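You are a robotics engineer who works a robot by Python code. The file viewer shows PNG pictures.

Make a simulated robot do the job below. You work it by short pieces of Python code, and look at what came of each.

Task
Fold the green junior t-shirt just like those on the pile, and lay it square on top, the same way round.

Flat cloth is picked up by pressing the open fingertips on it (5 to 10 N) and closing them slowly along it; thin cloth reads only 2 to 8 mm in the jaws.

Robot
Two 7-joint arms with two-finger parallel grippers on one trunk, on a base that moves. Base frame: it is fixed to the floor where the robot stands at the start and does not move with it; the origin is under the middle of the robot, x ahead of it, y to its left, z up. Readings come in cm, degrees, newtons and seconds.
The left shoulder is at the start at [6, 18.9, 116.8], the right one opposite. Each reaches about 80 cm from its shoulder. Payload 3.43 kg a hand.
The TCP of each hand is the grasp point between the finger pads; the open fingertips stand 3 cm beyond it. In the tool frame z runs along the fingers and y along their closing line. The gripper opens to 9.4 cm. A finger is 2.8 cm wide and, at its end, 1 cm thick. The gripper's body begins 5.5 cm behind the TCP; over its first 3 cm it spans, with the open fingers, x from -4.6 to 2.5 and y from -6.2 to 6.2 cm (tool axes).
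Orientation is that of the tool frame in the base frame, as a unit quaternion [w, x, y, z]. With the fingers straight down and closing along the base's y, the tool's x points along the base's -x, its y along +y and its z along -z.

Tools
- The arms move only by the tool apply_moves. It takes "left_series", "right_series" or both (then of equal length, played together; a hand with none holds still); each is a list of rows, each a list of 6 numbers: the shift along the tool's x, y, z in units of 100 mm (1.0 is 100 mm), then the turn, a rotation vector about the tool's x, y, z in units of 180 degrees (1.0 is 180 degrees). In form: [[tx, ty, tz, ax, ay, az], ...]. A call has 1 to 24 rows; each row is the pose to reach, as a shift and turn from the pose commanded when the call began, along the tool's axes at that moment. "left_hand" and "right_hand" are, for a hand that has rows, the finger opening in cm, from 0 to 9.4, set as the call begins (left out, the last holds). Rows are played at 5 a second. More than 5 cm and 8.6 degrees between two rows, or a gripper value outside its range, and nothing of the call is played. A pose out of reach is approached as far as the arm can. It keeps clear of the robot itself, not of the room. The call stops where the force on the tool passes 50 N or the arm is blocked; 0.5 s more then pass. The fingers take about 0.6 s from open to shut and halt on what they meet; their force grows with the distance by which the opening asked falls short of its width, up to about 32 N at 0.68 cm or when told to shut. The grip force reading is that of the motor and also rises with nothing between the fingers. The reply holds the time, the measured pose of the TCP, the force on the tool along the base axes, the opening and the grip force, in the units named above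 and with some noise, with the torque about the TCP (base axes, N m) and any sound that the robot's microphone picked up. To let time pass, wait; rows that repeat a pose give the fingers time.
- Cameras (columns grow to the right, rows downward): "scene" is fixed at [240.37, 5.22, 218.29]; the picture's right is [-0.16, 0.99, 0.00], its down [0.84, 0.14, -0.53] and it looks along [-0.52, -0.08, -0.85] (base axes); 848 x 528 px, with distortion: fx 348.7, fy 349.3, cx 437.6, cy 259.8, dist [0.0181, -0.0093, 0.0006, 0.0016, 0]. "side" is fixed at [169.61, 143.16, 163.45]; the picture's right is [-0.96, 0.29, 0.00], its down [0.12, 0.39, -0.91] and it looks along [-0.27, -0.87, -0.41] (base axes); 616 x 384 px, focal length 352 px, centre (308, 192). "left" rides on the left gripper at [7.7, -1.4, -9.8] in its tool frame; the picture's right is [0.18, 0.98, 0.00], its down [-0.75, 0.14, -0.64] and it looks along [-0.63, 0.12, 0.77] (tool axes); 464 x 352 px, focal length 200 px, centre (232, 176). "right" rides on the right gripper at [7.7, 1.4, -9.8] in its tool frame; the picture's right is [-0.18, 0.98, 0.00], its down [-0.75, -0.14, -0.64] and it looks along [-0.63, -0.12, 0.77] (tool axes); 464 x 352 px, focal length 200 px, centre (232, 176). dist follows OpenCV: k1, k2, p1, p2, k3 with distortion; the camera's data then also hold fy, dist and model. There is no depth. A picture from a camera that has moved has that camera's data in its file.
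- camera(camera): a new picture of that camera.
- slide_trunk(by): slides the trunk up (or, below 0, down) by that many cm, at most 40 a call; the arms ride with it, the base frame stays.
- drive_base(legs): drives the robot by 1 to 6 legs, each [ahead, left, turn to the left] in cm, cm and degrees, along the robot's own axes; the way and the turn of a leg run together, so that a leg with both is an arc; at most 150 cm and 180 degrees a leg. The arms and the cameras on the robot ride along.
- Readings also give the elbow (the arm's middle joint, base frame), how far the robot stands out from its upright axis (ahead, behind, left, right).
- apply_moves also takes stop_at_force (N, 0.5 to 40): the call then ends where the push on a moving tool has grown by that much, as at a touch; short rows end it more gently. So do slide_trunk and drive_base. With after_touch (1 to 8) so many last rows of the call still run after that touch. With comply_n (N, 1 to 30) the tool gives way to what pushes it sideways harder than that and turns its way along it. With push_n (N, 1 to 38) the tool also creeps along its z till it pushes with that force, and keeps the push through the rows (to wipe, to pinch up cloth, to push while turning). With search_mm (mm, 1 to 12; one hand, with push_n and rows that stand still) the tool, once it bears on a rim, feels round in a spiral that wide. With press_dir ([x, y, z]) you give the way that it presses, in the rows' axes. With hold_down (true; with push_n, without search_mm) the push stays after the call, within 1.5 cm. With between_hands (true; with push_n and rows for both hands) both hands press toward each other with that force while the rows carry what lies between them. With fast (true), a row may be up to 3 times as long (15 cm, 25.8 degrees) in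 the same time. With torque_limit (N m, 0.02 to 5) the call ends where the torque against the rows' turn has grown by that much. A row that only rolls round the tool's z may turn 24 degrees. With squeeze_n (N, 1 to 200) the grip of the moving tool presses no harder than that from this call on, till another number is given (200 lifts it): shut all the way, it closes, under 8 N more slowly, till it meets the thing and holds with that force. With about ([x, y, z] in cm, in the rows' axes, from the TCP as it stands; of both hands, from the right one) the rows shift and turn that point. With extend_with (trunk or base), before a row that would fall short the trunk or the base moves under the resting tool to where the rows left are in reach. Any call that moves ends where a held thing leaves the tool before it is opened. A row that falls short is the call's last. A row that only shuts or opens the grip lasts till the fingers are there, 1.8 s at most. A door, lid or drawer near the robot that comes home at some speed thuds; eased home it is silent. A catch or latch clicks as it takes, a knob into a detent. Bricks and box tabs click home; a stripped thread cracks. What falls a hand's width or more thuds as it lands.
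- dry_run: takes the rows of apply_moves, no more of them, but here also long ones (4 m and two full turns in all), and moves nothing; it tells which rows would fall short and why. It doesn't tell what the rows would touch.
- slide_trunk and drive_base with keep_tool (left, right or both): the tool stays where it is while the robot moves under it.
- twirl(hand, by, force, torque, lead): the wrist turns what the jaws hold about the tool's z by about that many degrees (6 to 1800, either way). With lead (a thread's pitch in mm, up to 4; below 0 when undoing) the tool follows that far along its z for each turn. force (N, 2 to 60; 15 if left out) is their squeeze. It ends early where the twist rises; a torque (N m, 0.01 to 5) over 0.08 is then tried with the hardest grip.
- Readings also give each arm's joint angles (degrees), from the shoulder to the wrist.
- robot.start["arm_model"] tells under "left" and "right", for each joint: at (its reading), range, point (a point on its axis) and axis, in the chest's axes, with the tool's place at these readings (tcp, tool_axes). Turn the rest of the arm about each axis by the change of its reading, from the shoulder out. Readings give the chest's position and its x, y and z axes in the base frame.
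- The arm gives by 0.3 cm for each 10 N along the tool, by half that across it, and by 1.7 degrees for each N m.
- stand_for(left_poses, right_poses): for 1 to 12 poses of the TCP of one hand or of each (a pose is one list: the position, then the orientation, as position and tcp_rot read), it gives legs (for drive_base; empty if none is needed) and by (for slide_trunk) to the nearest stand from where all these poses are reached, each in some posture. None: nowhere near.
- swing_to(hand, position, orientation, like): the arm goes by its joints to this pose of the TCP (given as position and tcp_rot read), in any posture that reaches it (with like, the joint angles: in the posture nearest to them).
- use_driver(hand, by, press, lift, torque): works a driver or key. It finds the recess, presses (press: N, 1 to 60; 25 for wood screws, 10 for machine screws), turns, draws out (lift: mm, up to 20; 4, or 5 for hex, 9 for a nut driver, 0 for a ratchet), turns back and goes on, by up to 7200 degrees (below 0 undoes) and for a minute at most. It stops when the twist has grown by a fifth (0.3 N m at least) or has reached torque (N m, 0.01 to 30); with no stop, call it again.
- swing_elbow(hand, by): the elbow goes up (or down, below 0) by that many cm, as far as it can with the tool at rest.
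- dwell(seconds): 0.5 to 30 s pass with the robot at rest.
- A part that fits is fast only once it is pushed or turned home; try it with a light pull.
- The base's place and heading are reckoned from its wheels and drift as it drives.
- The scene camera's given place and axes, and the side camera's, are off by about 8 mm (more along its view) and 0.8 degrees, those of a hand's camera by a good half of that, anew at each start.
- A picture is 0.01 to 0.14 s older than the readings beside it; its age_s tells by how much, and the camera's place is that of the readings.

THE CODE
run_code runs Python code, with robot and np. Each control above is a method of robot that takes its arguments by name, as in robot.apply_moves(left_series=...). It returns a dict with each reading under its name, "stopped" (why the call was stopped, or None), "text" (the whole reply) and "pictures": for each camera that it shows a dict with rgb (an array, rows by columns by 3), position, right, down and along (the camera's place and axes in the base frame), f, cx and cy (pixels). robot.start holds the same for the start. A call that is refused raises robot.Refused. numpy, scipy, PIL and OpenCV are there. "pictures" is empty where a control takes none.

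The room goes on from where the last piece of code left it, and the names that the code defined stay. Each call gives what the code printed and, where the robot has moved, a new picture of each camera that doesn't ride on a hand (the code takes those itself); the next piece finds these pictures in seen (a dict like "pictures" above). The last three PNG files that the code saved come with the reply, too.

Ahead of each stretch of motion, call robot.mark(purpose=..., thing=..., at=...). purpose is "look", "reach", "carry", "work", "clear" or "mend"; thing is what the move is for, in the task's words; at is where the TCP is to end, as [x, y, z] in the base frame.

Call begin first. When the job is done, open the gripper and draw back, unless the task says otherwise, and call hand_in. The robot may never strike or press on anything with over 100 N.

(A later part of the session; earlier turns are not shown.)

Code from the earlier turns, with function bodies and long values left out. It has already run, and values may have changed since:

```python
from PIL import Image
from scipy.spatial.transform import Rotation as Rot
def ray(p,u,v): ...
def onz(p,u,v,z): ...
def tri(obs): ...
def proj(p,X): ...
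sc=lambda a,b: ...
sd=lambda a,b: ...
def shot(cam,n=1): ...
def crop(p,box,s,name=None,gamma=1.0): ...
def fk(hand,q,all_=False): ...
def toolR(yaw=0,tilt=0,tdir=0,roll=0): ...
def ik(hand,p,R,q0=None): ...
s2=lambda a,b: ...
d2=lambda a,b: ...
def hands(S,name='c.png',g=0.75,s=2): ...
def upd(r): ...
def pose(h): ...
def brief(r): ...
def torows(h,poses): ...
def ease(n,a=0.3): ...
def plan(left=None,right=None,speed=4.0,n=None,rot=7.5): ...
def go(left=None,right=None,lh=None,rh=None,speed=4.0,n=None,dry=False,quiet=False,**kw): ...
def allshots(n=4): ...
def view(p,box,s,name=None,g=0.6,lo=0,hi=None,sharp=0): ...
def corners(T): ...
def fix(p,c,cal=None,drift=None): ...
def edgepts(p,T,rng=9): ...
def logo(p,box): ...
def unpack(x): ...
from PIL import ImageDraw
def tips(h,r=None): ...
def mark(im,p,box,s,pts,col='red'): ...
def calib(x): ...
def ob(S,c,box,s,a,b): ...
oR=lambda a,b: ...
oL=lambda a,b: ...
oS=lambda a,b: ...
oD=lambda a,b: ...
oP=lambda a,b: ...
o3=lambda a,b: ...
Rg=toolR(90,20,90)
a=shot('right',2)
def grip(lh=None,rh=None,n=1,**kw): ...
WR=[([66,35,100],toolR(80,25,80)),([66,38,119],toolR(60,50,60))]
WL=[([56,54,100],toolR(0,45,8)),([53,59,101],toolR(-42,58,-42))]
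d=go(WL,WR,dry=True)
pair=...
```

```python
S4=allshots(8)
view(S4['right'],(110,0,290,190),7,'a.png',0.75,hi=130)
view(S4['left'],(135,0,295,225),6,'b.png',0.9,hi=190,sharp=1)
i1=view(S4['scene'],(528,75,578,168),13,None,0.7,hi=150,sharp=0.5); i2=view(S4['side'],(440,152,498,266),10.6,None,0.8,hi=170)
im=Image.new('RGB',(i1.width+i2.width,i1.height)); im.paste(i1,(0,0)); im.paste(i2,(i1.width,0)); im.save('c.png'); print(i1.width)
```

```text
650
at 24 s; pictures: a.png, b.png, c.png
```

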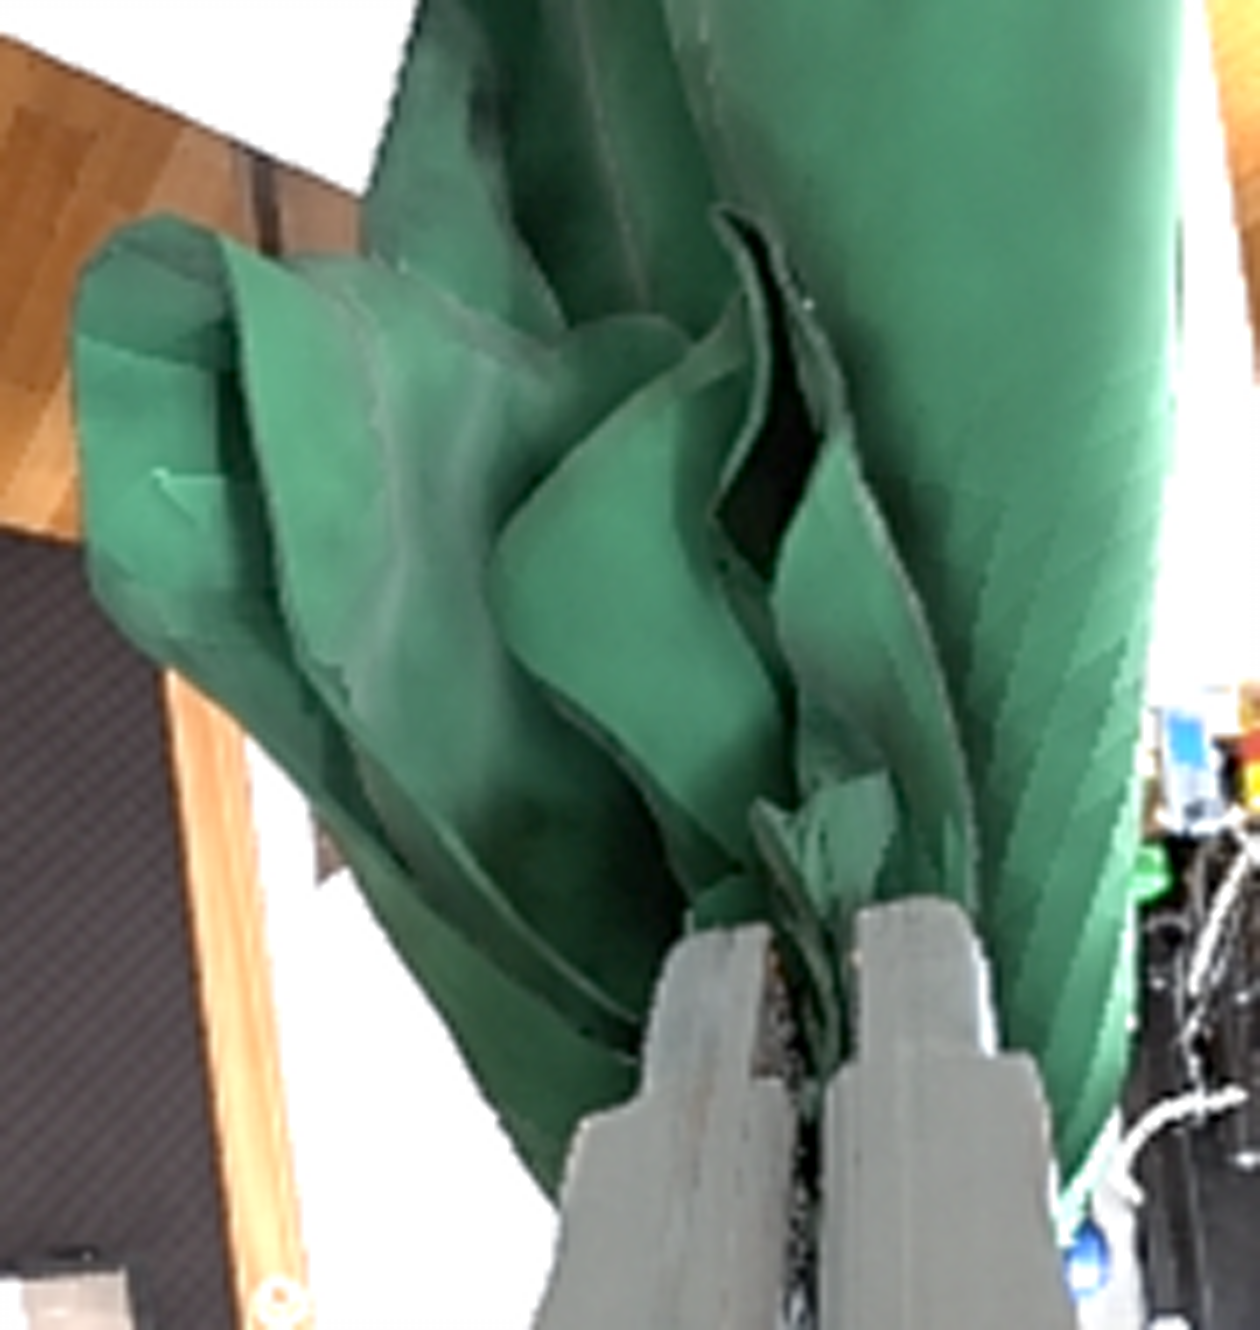

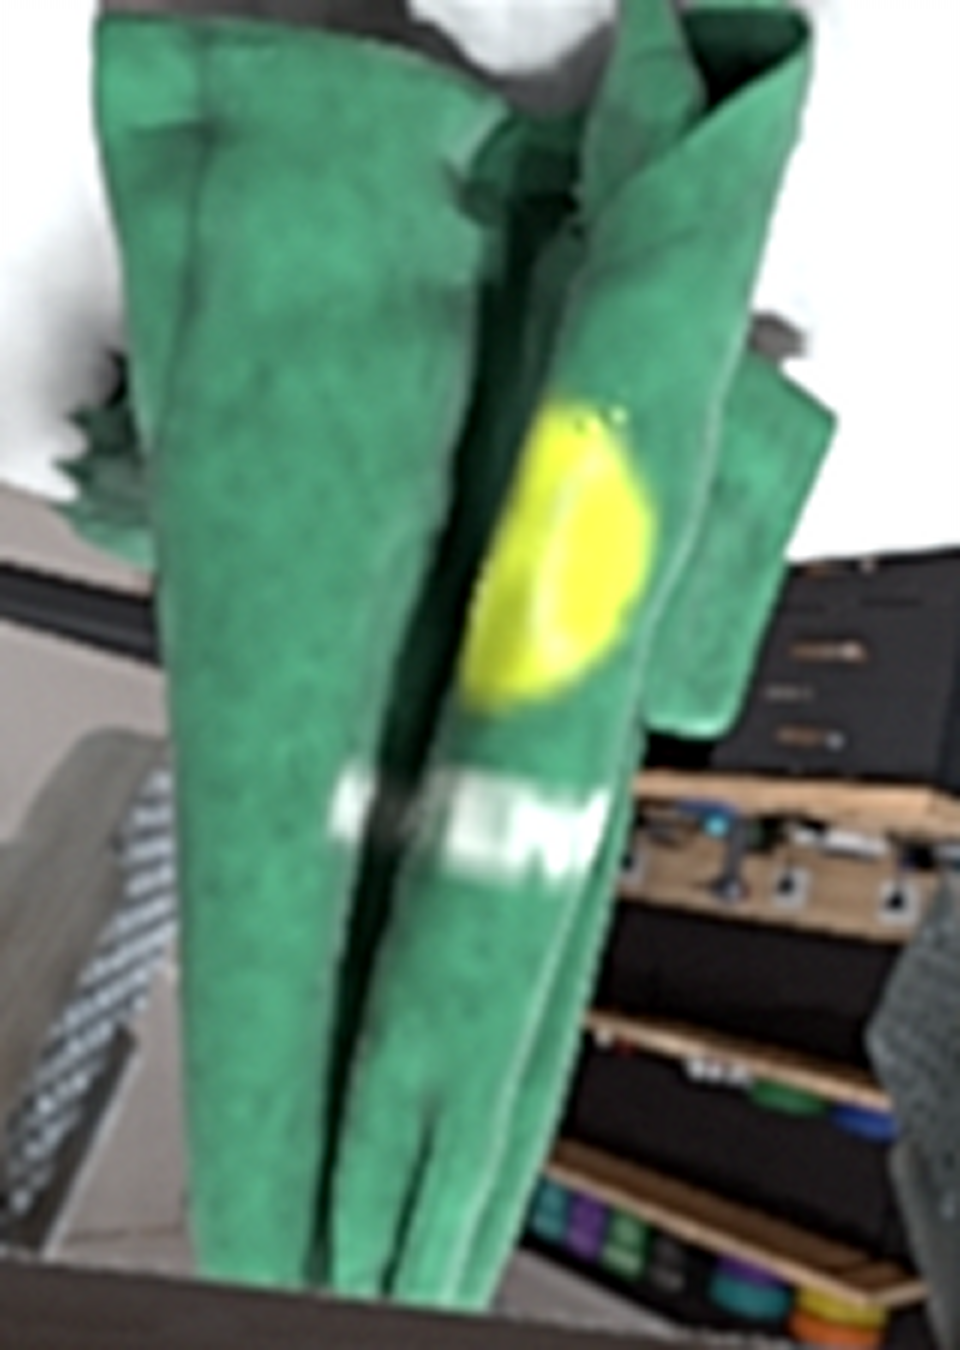

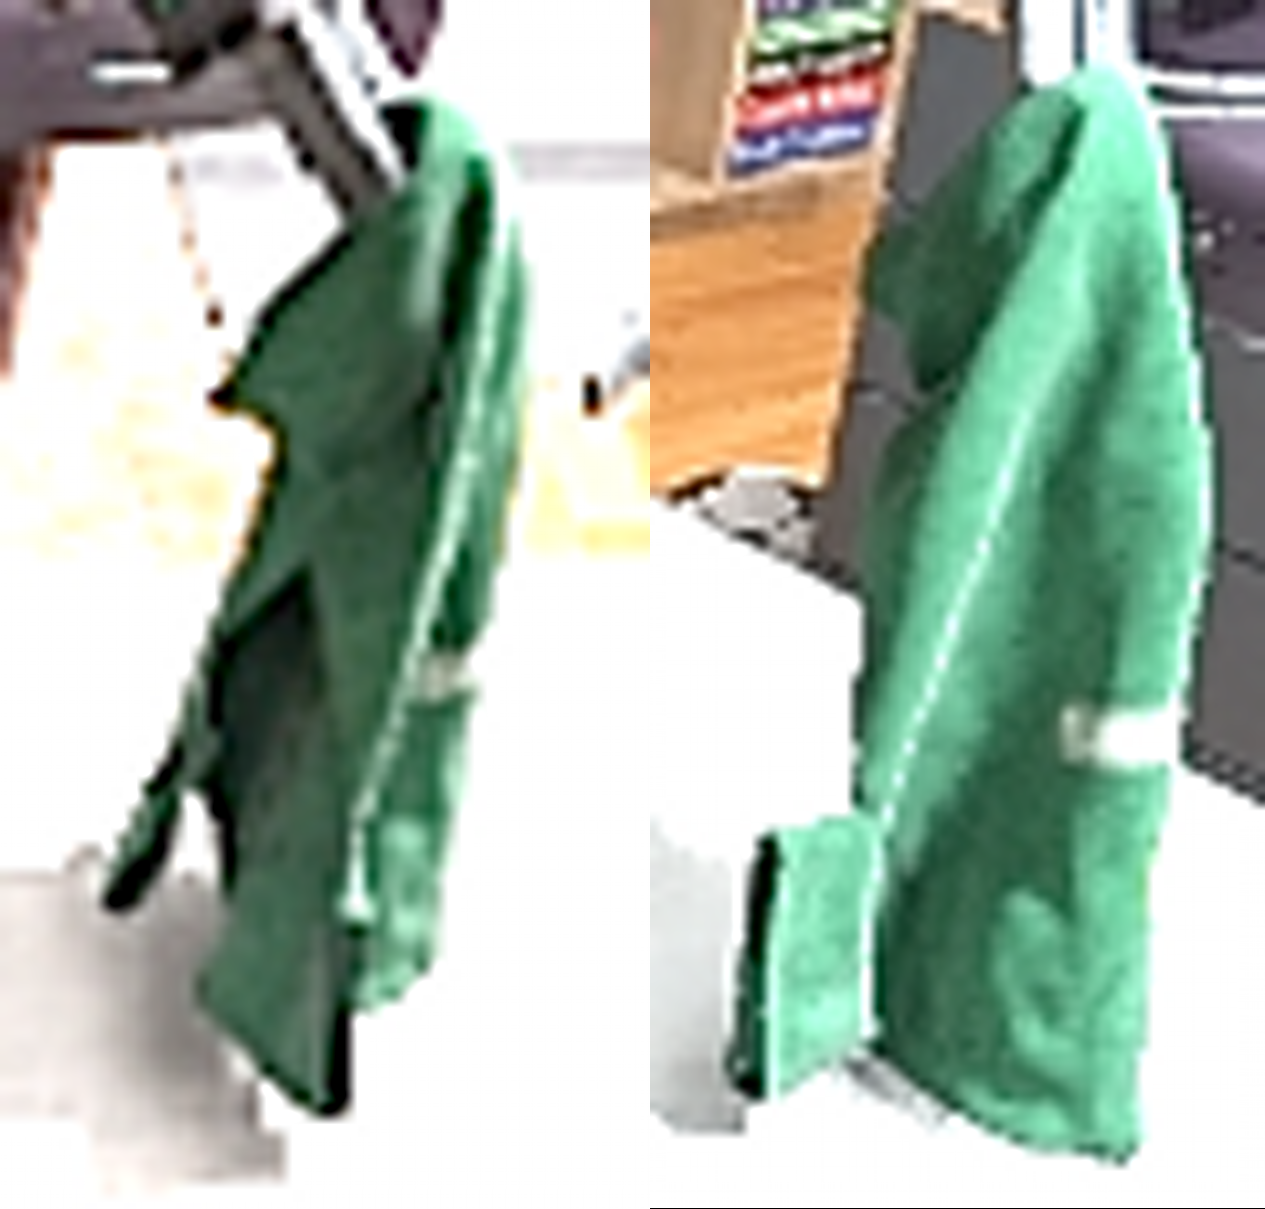

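```python
qR=lambda a,b:ob(S4,'right',(110,0),7,a,b); qL=lambda a,b:ob(S4,'left',(135,0),6,a,b)
qS=lambda a,b:ob(S4,'scene',(528,75),13,a,b); qD=lambda a,b:ob(S4,'side',(440,152),10.6,a-650,b)
def pt(n,*o): X,e=tri(o); print(n,X.round(1),e); return X
a1=pt('far sleeve low tip',qS(328,1112),qD(762,1097),qL(836,420))
a2=pt('far sleeve high tip',qS(352,915),qD(768,835),qL(725,738))
a3=pt('far sleeve bend low',qS(200,995),qD(880,1040))
a4=pt('far armpit',qS(360,820),qD(880,815))
a5=pt('neck',qS(430,970),qD(1135,1160))
def epi(im,p,box,s,o,col='red',r=(5,250)):
    O,d=ray(*o); D=ImageDraw.Draw(im); t=np.linspace(*r,200); X=O+t[:,None]*d; X=X[(X-p['position'])@p['along']>1]
    D.line([tuple(v) for v in (proj(p,X)-np.array(box[:2]))*s],fill=col,width=1)
bs=(528,75,578,168); bd=(440,152,498,266)
i1=view(S4['scene'],bs,13,None,0.7,hi=120,sharp=0.5); i2=view(S4['side'],bd,10.6,None,0.8,hi=150)
for o,c in [(qR(720,205),'red'),(qR(160,470),'blue'),(qR(160,215),'magenta'),(qR(110,615),'orange')]:
    epi(i1,fix(S4['scene'],'scene'),bs,13,o,c,(10,40)); epi(i2,fix(S4['side'],'side'),bd,10.6,o,c,(10,40))
im=Image.new('RGB',(i1.width+i2.width,i1.height)); im.paste(i1,(0,0)); im.paste(i2,(i1.width,0)); im.save('c.png')
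```

```text
far sleeve low tip [79.1 46.5 83.1] [0.54, 0.05, 0.55]
far sleeve high tip [79.4 44.4 93.4] [0.45, 0.09, 0.46]
far sleeve bend low [69.  41.3 80.6] [0.08, 0.08]
far armpit [74.2 44.3 93.9] [0.5, 0.5]
neck [65.8 51.4 81. ] [0.09, 0.09]
at 24 s; pictures: c.png
```

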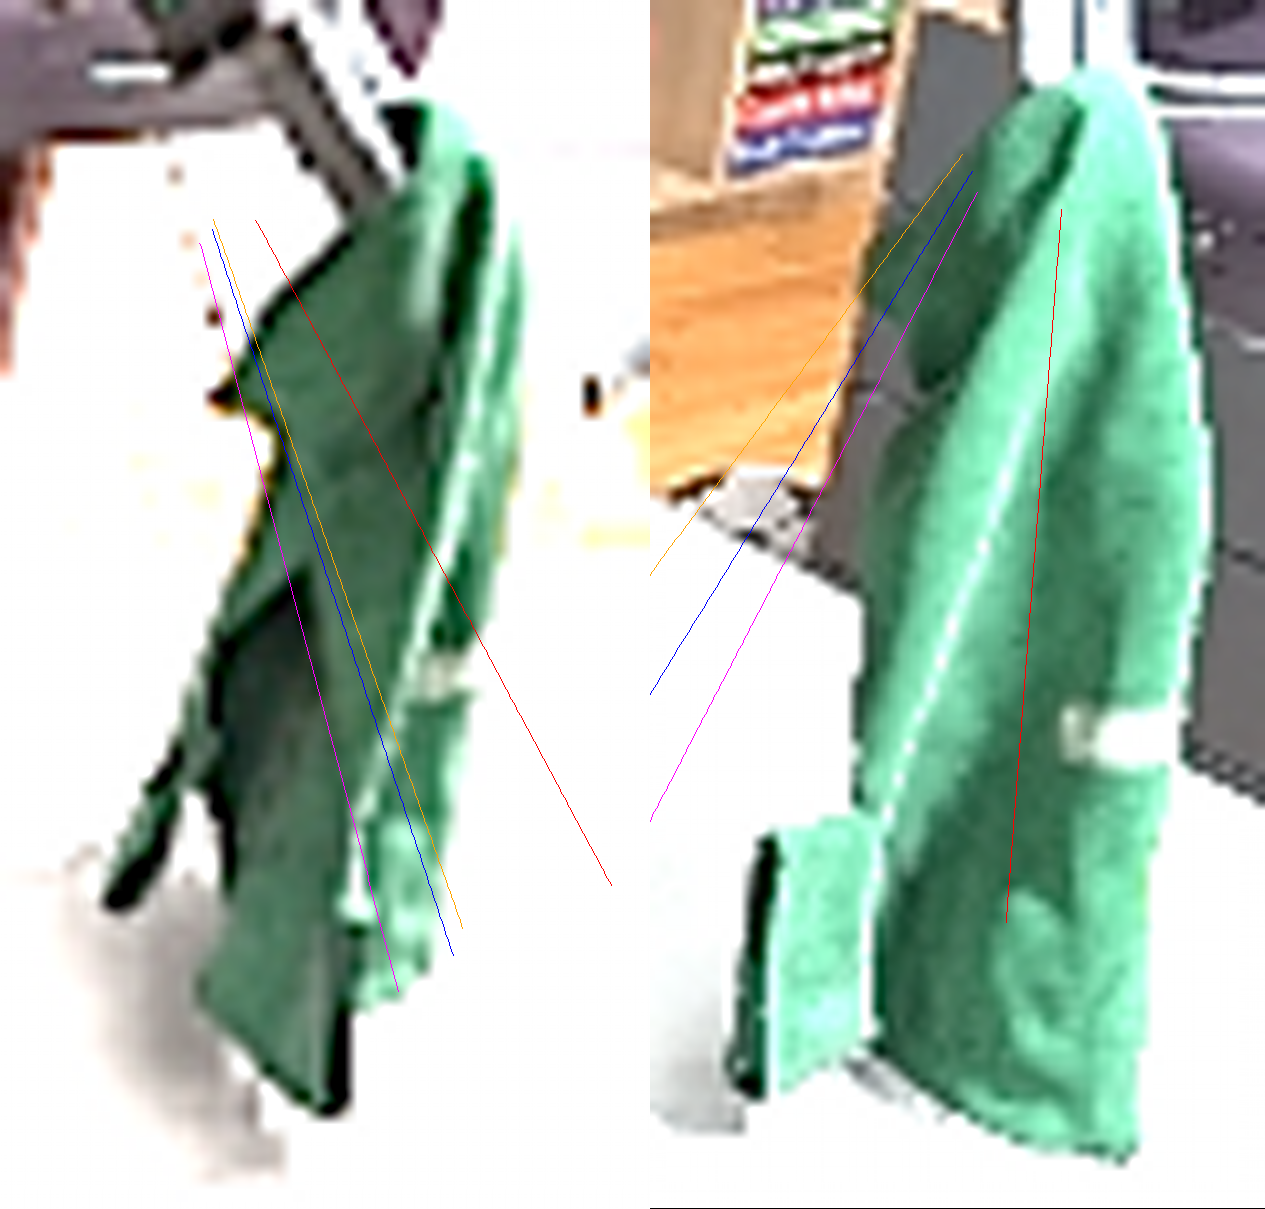

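```python
WR=[([62,41,120],toolR(172,38,40))]
WL=[([60,63,108],toolR(-68,68,-68))]
d=go(WL,WR,dry=True)
if 'every row' in d['text']:
    robot.mark(purpose='reach',thing='hem corner of the green junior t-shirt',at=[60,63,108])
    go(WL,WR)
    S5=allshots(3); S5=allshots(5)
    pair(S5,'a.png',(505,45,615,175),(420,110,550,275)); hands(S5,'b.png',0.65)
```

```text
19 rows: right hand would fall short: row 13, 14, 15, 16, 17, 18, 19 (row 13: joint 5 at its end (1 is at the shoulder); short by 0.4 cm and 7.0 degrees; another posture of the arm reaches the last pose; with extend_with the robot looks for a place from which the rows are in reach)
at 24 s; pictures: scene, side
```

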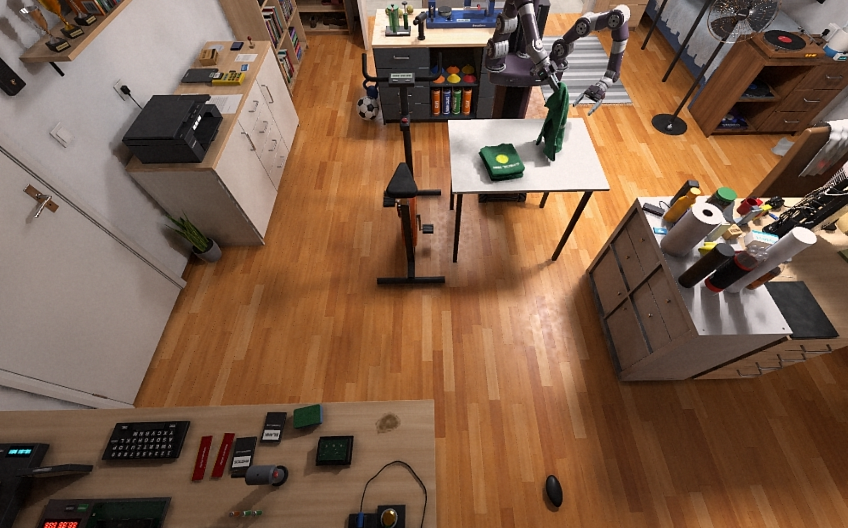

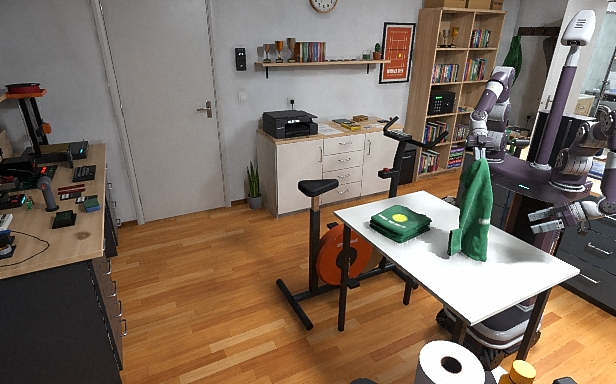

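```python
WR=[([62,41,120],toolR(172,48,64))]
d=go(WL,WR,dry=True)
if 'every row' in d['text']:
    robot.mark(purpose='reach',thing='hem corner of the green junior t-shirt',at=[60,63,108])
    go(WL,WR)
    S5=allshots(3); S5=allshots(5)
    pair(S5,'a.png',(505,45,615,175),(420,110,550,275)); hands(S5,'b.png',0.65)
```

```text
17 rows: every row is in reach
t 27.4 stopped: None
  left [60.05, 63.05, 107.99] F [0.6, 0.6, 0.2] w 9.39 g 0.0 q [41.1, 49.3, 3.8, 85.3, -125.7, -90.9, 35.4]
  right [62.03, 41.09, 120.02] F [0.1, 0.0, 0.1] w 0.72 g 13.8 q [-29.0, 16.4, -11.2, 122.1, -111.3, -19.6, -12.4]
  chest [20.49, 24.17, 116.64] ["left joints allow a turn about the tool's z of: [210.0, -130.0]", "right joints allow a turn about the tool's z of: [180.0, -180.0]"]
at 28 s; pictures: scene, side, a.png, b.png
```

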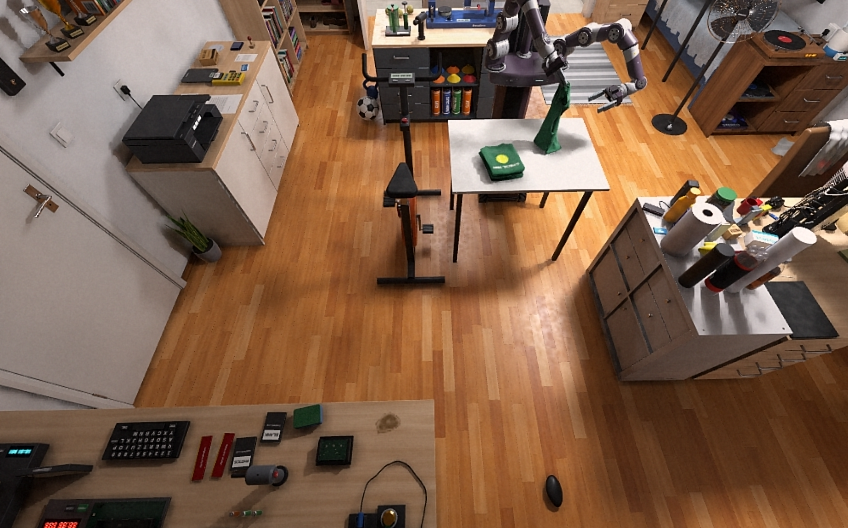

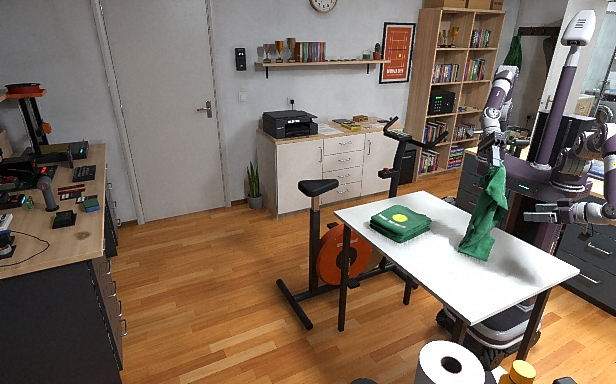

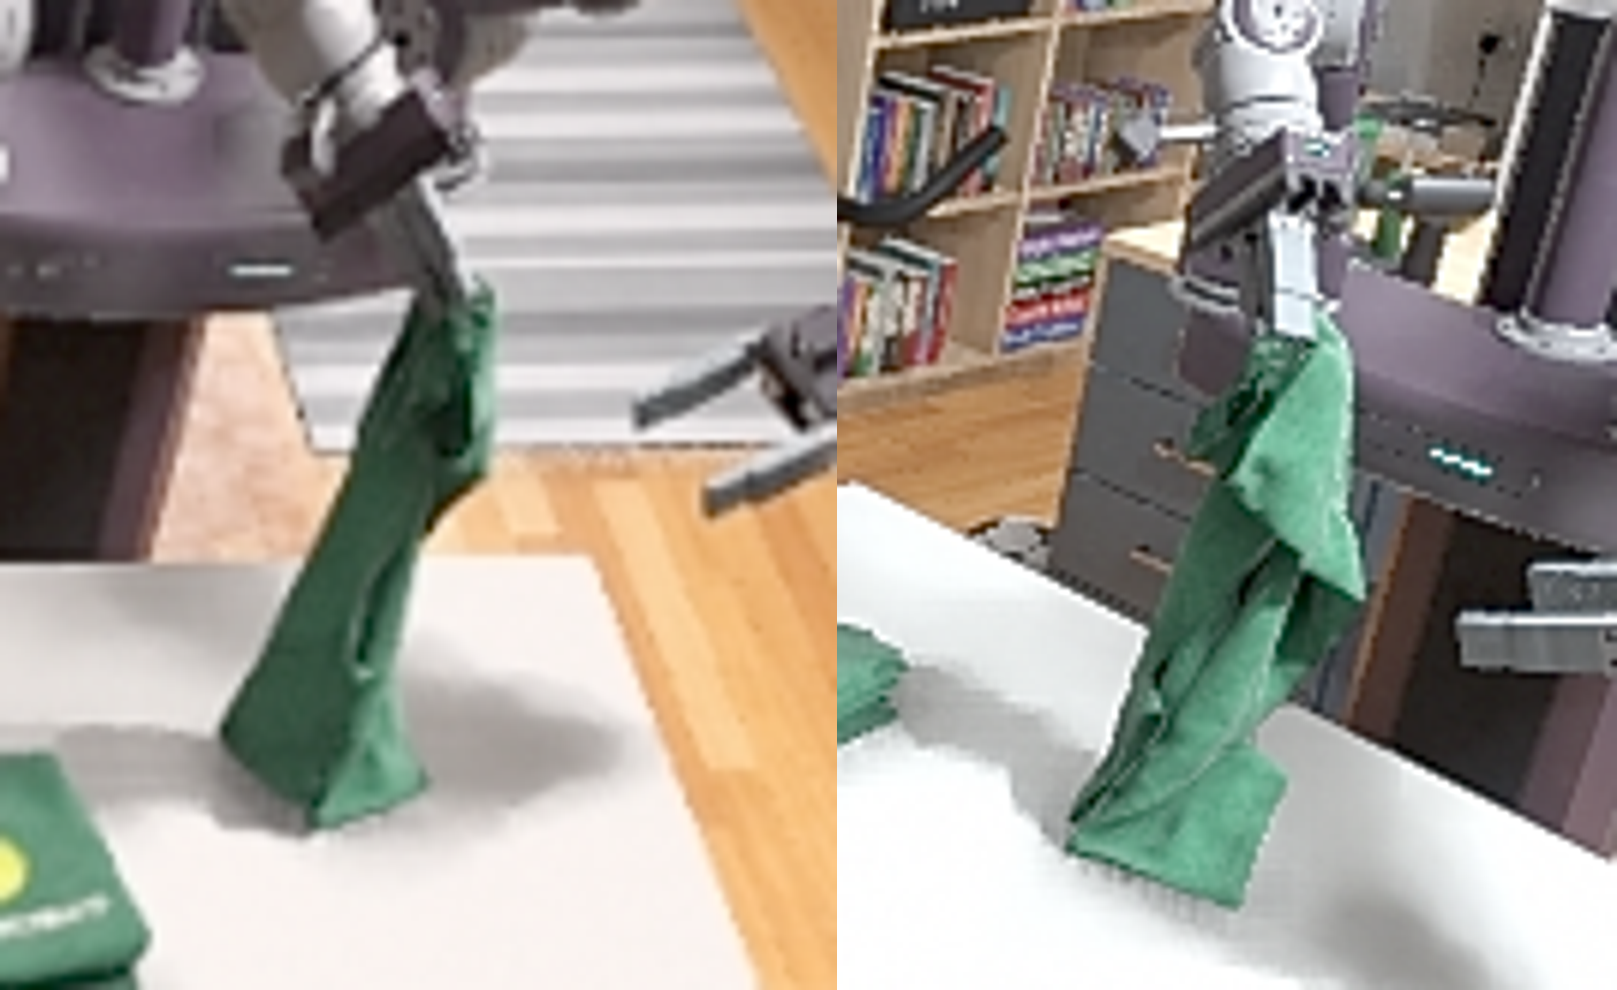

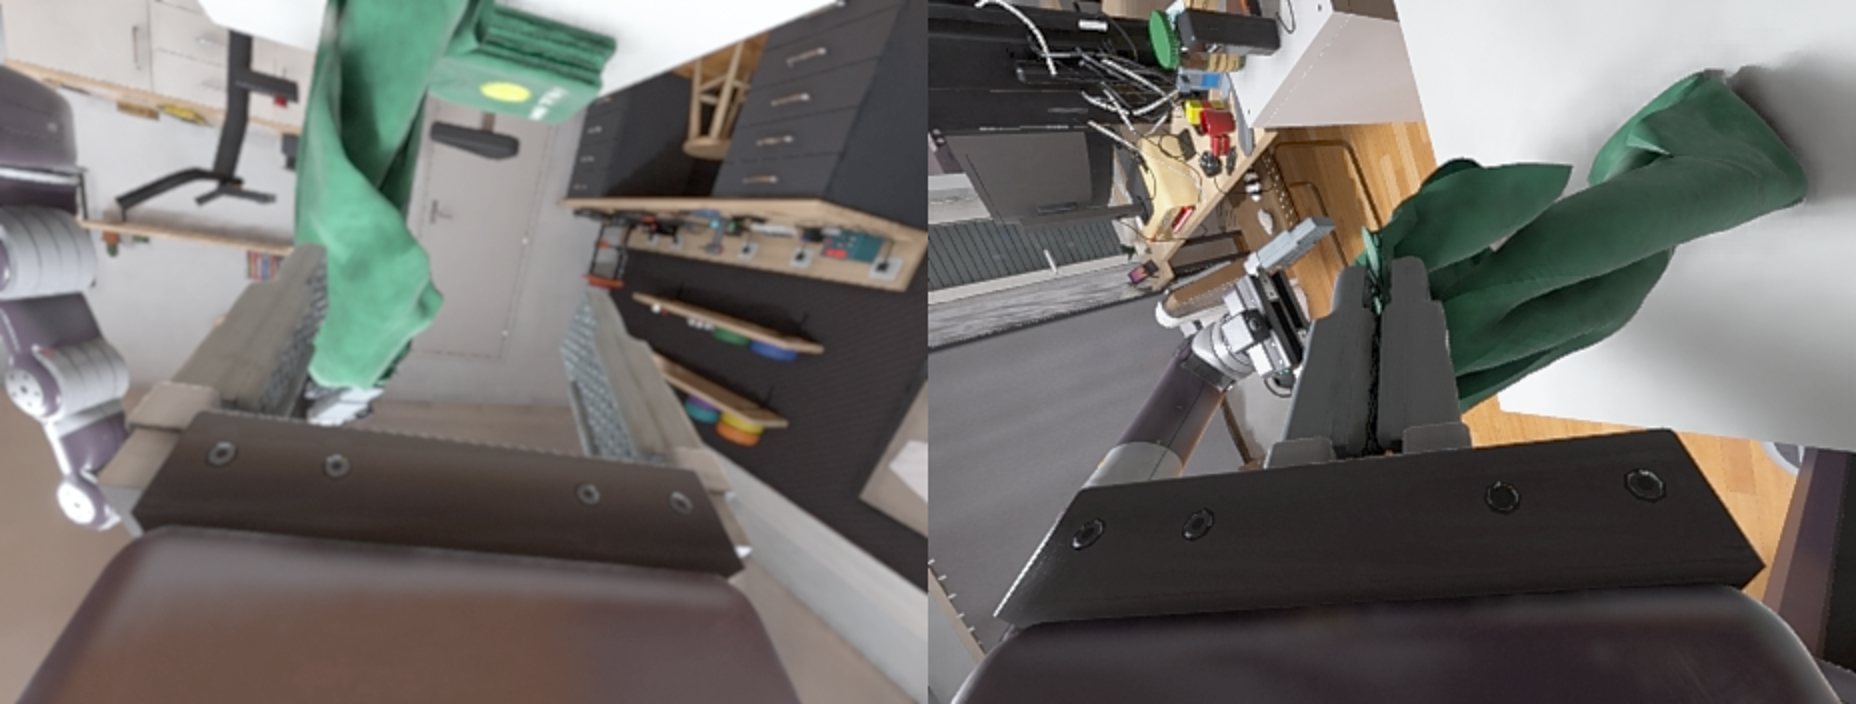

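```python
S5=allshots(12)
def row(ims,name):
    im=Image.new('RGB',(sum(i.width for i in ims),max(i.height for i in ims))); x=0
    for i in ims: im.paste(i,(x,0)); x+=i.width
    im.save(name); print(name,[i.width for i in ims])
row([view(S5['scene'],(530,72,582,158),14,None,0.8,hi=130,sharp=0.5),view(S5['side'],(455,158,515,266),11,None,0.9,hi=170)],'a.png')
view(S5['left'],(135,0,240,215),6,'b.png',1.1,hi=190,sharp=1.5)
view(S5['right'],(205,25,445,210),6,'c.png',0.75,hi=120)
```

```text
a.png [728, 660]
at 28 s; pictures: a.png, b.png, c.png
```

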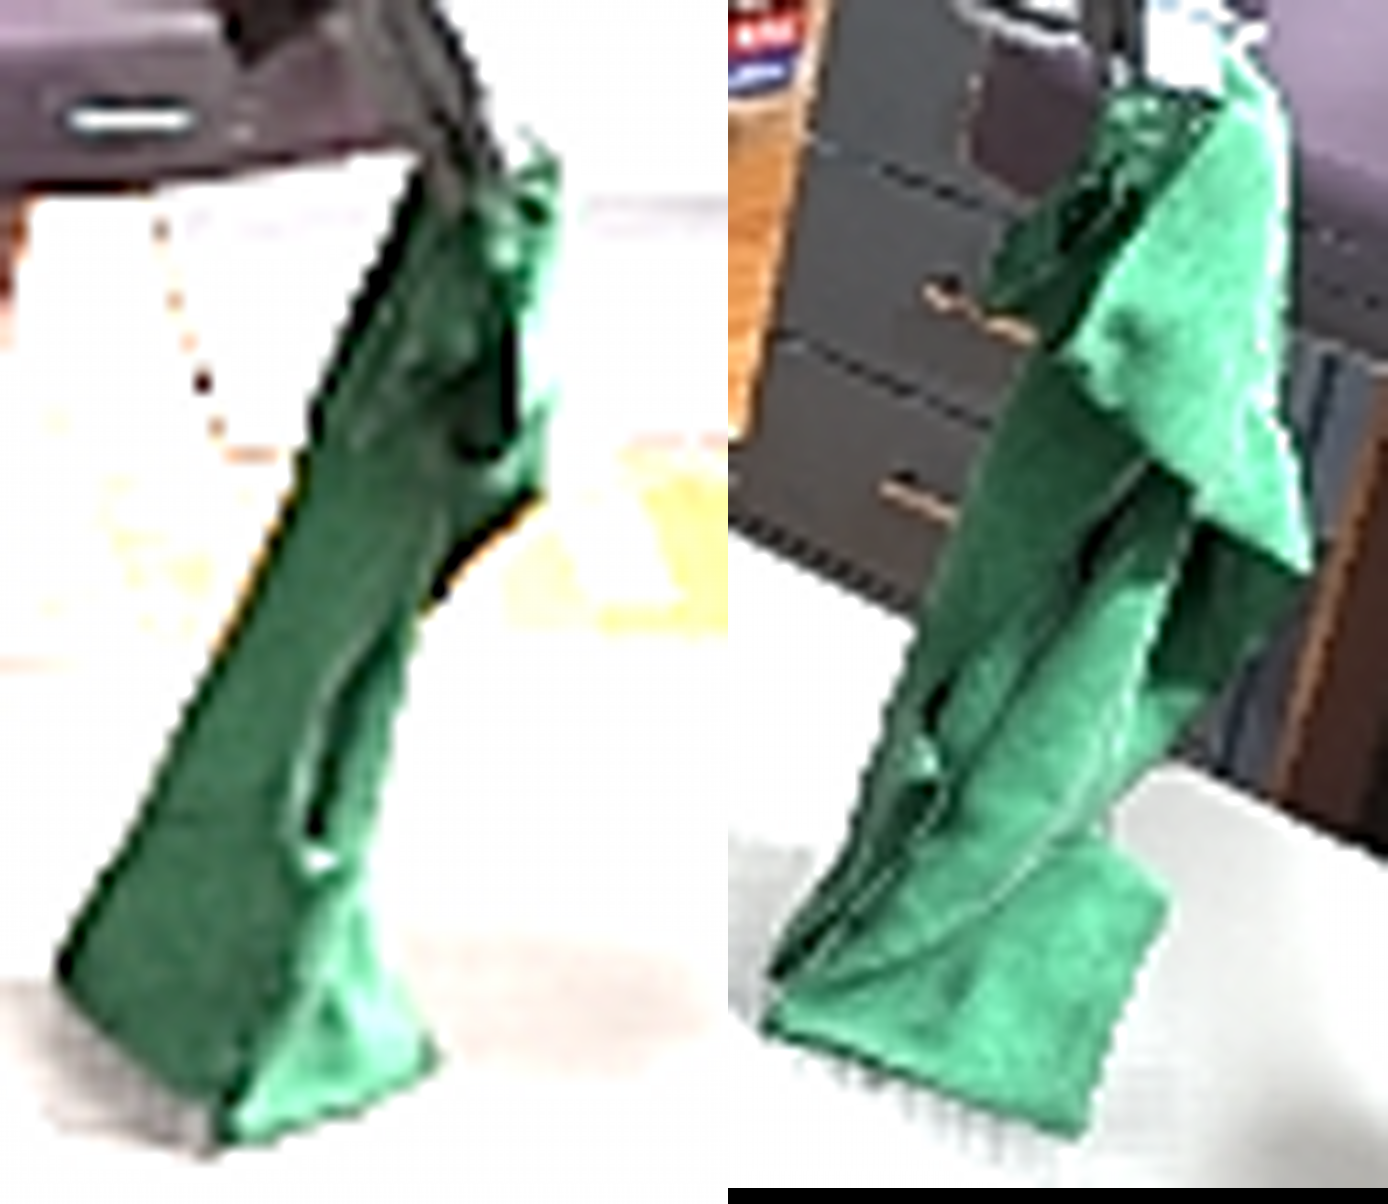

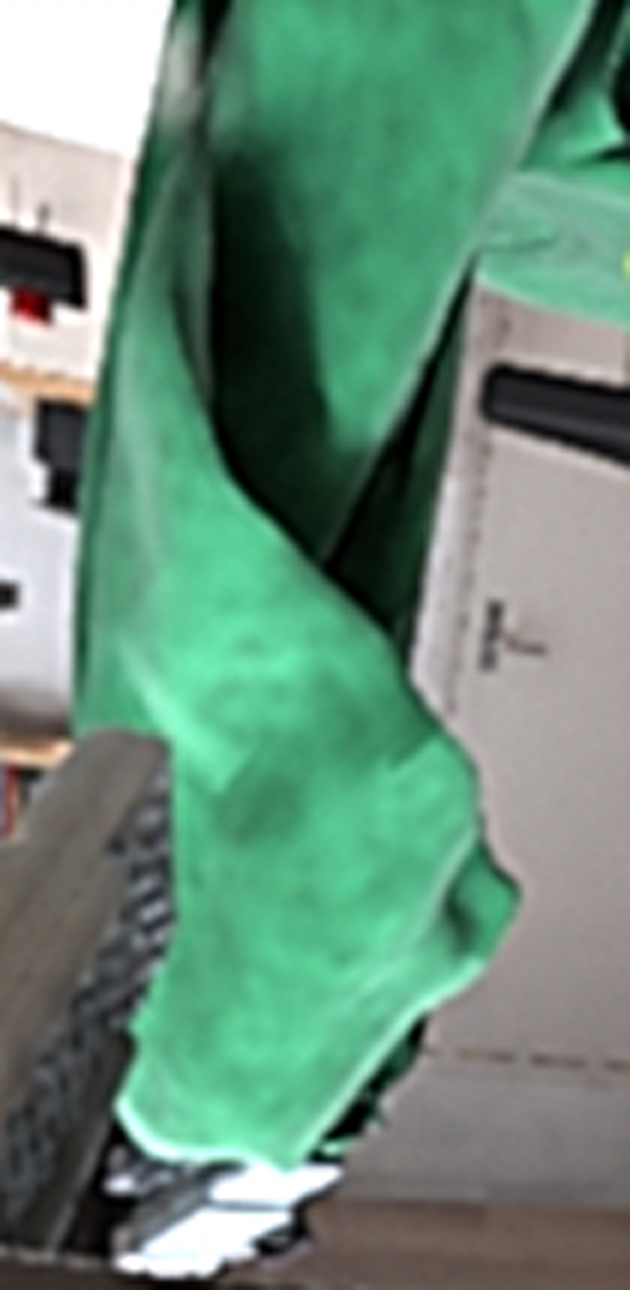

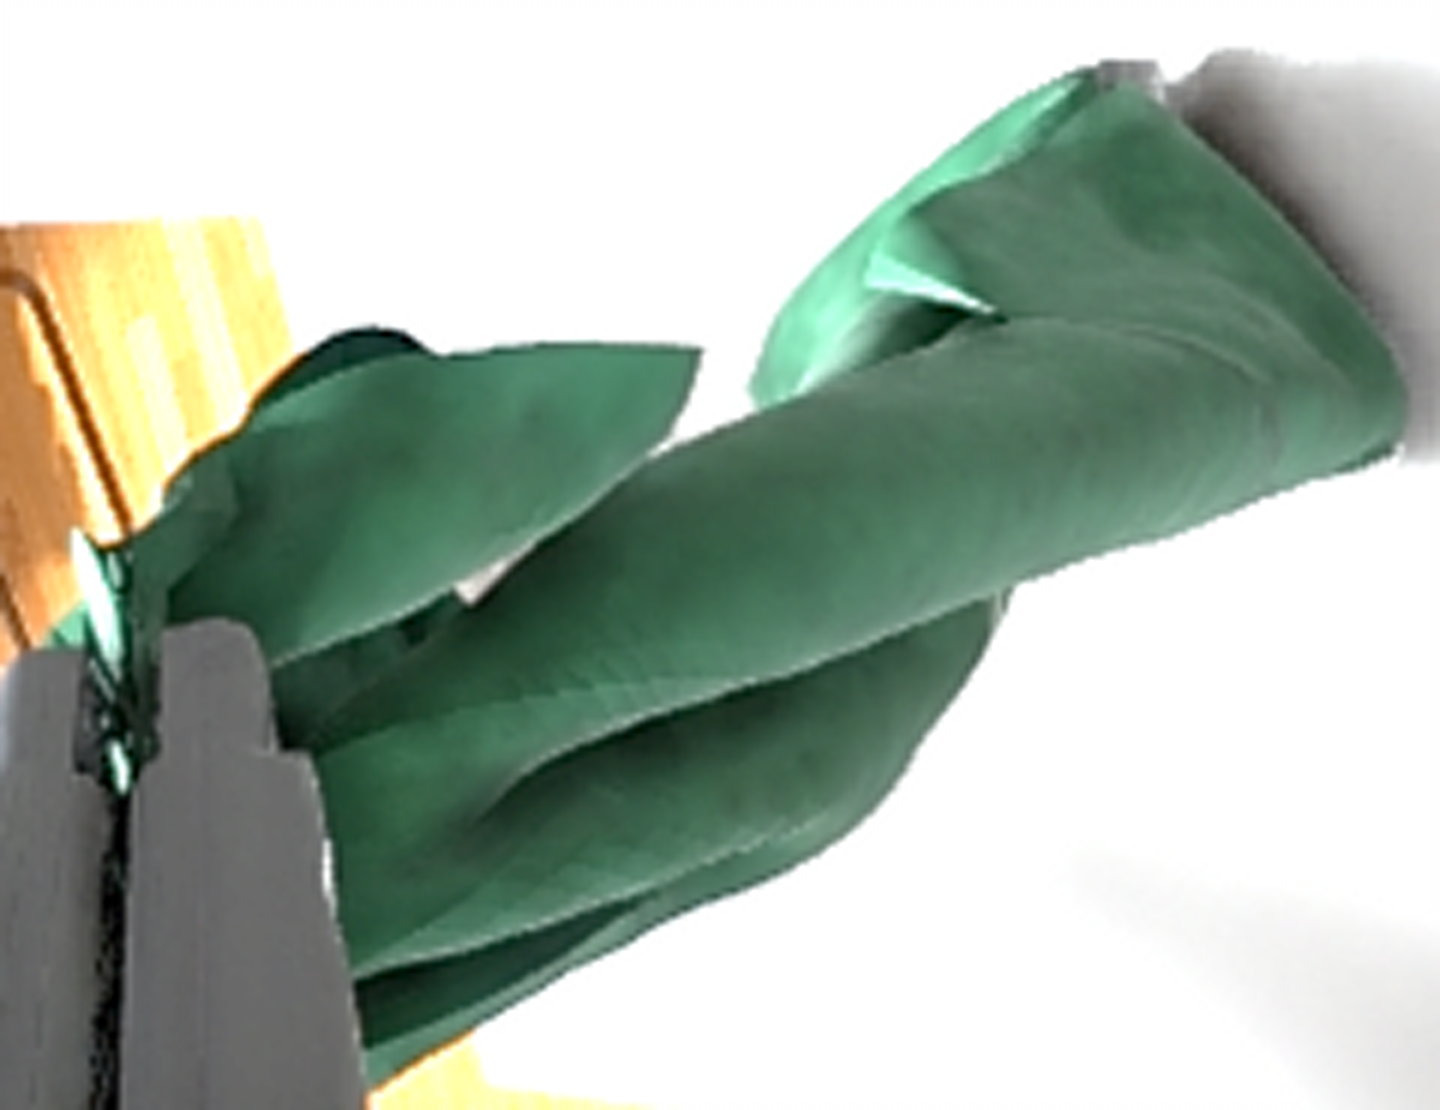

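```python
qR=lambda a,b:ob(S5,'right',(205,25),6,a,b); qL=lambda a,b:ob(S5,'left',(135,0),6,a,b)
qS=lambda a,b:ob(S5,'scene',(530,72),14,a,b); qD=lambda a,b:ob(S5,'side',(455,158),11,a-728,b)
c1=pt('c1',qR(702,350),qD(988,295))
c2=pt('c2 L+D',qL(522,900),qD(1060,352)); pt('c2 L+R',qL(522,900),qR(375,328)); pt('c2 L+S',qL(522,900),qS(490,455));pt('c2 L+D2',qL(470,775),qD(1110,408))
f2=pt('fold',qL(225,470),qD(1308,572)); pt('fold S',qS(540,495),qD(1308,572))
t2=pt('top',qL(290,1168),qD(1222,100))
bs=(530,72,582,158); bd=(455,158,515,266); bl=(135,0,240,215); br=(205,25,445,210)
i1=view(S5['scene'],bs,11,None,0.7,hi=130,sharp=0.5); i2=view(S5['side'],bd,9,None,0.9,hi=170); i3=view(S5['left'],bl,4.5,None,1,hi=190,sharp=1)
for o,c in [(qR(702,350),'red'),(qR(375,328),'blue')]:
    epi(i1,fix(S5['scene'],'scene'),bs,11,o,c,(10,40)); epi(i2,fix(S5['side'],'side'),bd,9,o,c,(10,40)); epi(i3,fix(S5['left'],'left'),bl,4.5,o,c,(10,40))
for o,c in [(qD(1060,352),'yellow'),(qD(1308,572),'magenta')]:
    epi(i1,fix(S5['scene'],'scene'),bs,11,o,c,(135,165));epi(i3,fix(S5['left'],'left'),bl,4.5,o,c,(135,165))
row([i1,i2,i3],'a.png')
```

```text
c1 [ 66.2  40.  109.9] [0.48, 0.48]
c2 L+D [ 68.1  45.  110. ] [0.04, 0.04]
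c2 L+R [ 67.3  46.1 109.7] [0.24, 0.24]
c2 L+S [ 68.3  44.4 110.3] [0.17, 0.17]
c2 L+D2 [ 65.8  45.3 107.3] [0.41, 0.41]
fold [ 58.8  48.9 101.8] [0.22, 0.22]
fold S [ 58.5  48.9 102.4] [0.45, 0.45]
top [ 62.8  44.  118.3] [0.11, 0.11]
a.png [572, 540, 472]
at 28 s; pictures: a.png
```

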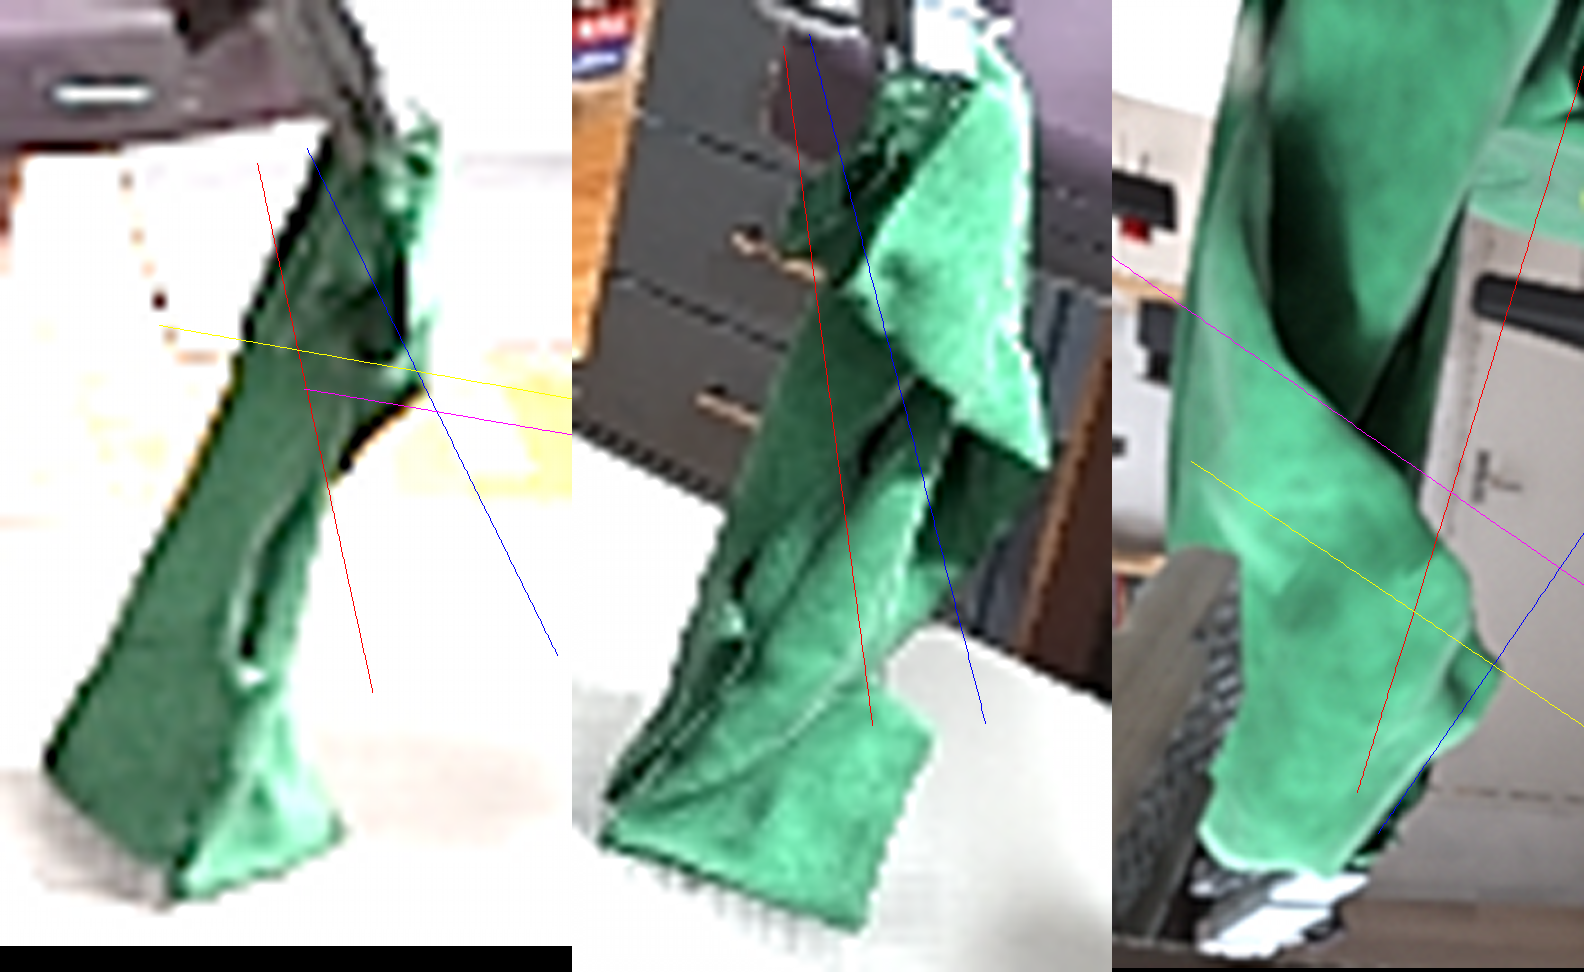

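```python
def yawR(R,a): return Rot.from_euler('z',a,degrees=True).as_matrix()@R
WR=[([58,35,120],yawR(pose('right')[1],70))]
WL=[([60.5,54.5,111.5],toolR(-103,66,-103))]
d=go(WL,WR,dry=True)
if 'every row' in d['text']:
    robot.mark(purpose='reach',thing='hem corner of the green junior t-shirt',at=[60.5,54.5,111.5])
    go(WL,WR)
    S6=allshots(3); S6=allshots(8)
    row([view(S6['scene'],(520,60,590,160),11,None,0.8,hi=150,sharp=0.5),view(S6['side'],(455,150,535,266),9.5,None,0.9,hi=190)],'a.png'); hands(S6,'b.png',0.65)
```

```text
11 rows: every row is in reach
t 30.4 stopped: None
  left [60.55, 54.51, 111.5] F [1.0, 0.6, 0.4] w 9.39 g 0.0 q [24.8, 51.8, -0.4, 75.9, -140.3, -106.8, 33.9]
  right [58.0, 35.0, 120.01] F [-0.1, 0.0, -0.5] w 0.72 g 13.1 q [-14.2, 31.9, -11.9, 98.8, -135.3, -83.8, -51.9]
  chest [20.56, 24.14, 116.64] ["left joints allow a turn about the tool's z of: [200.0, -130.0]", "right joints allow a turn about the tool's z of: [220.0, -120.0]"]
a.png [770, 760]
at 31 s; pictures: scene, side, a.png, b.png
```

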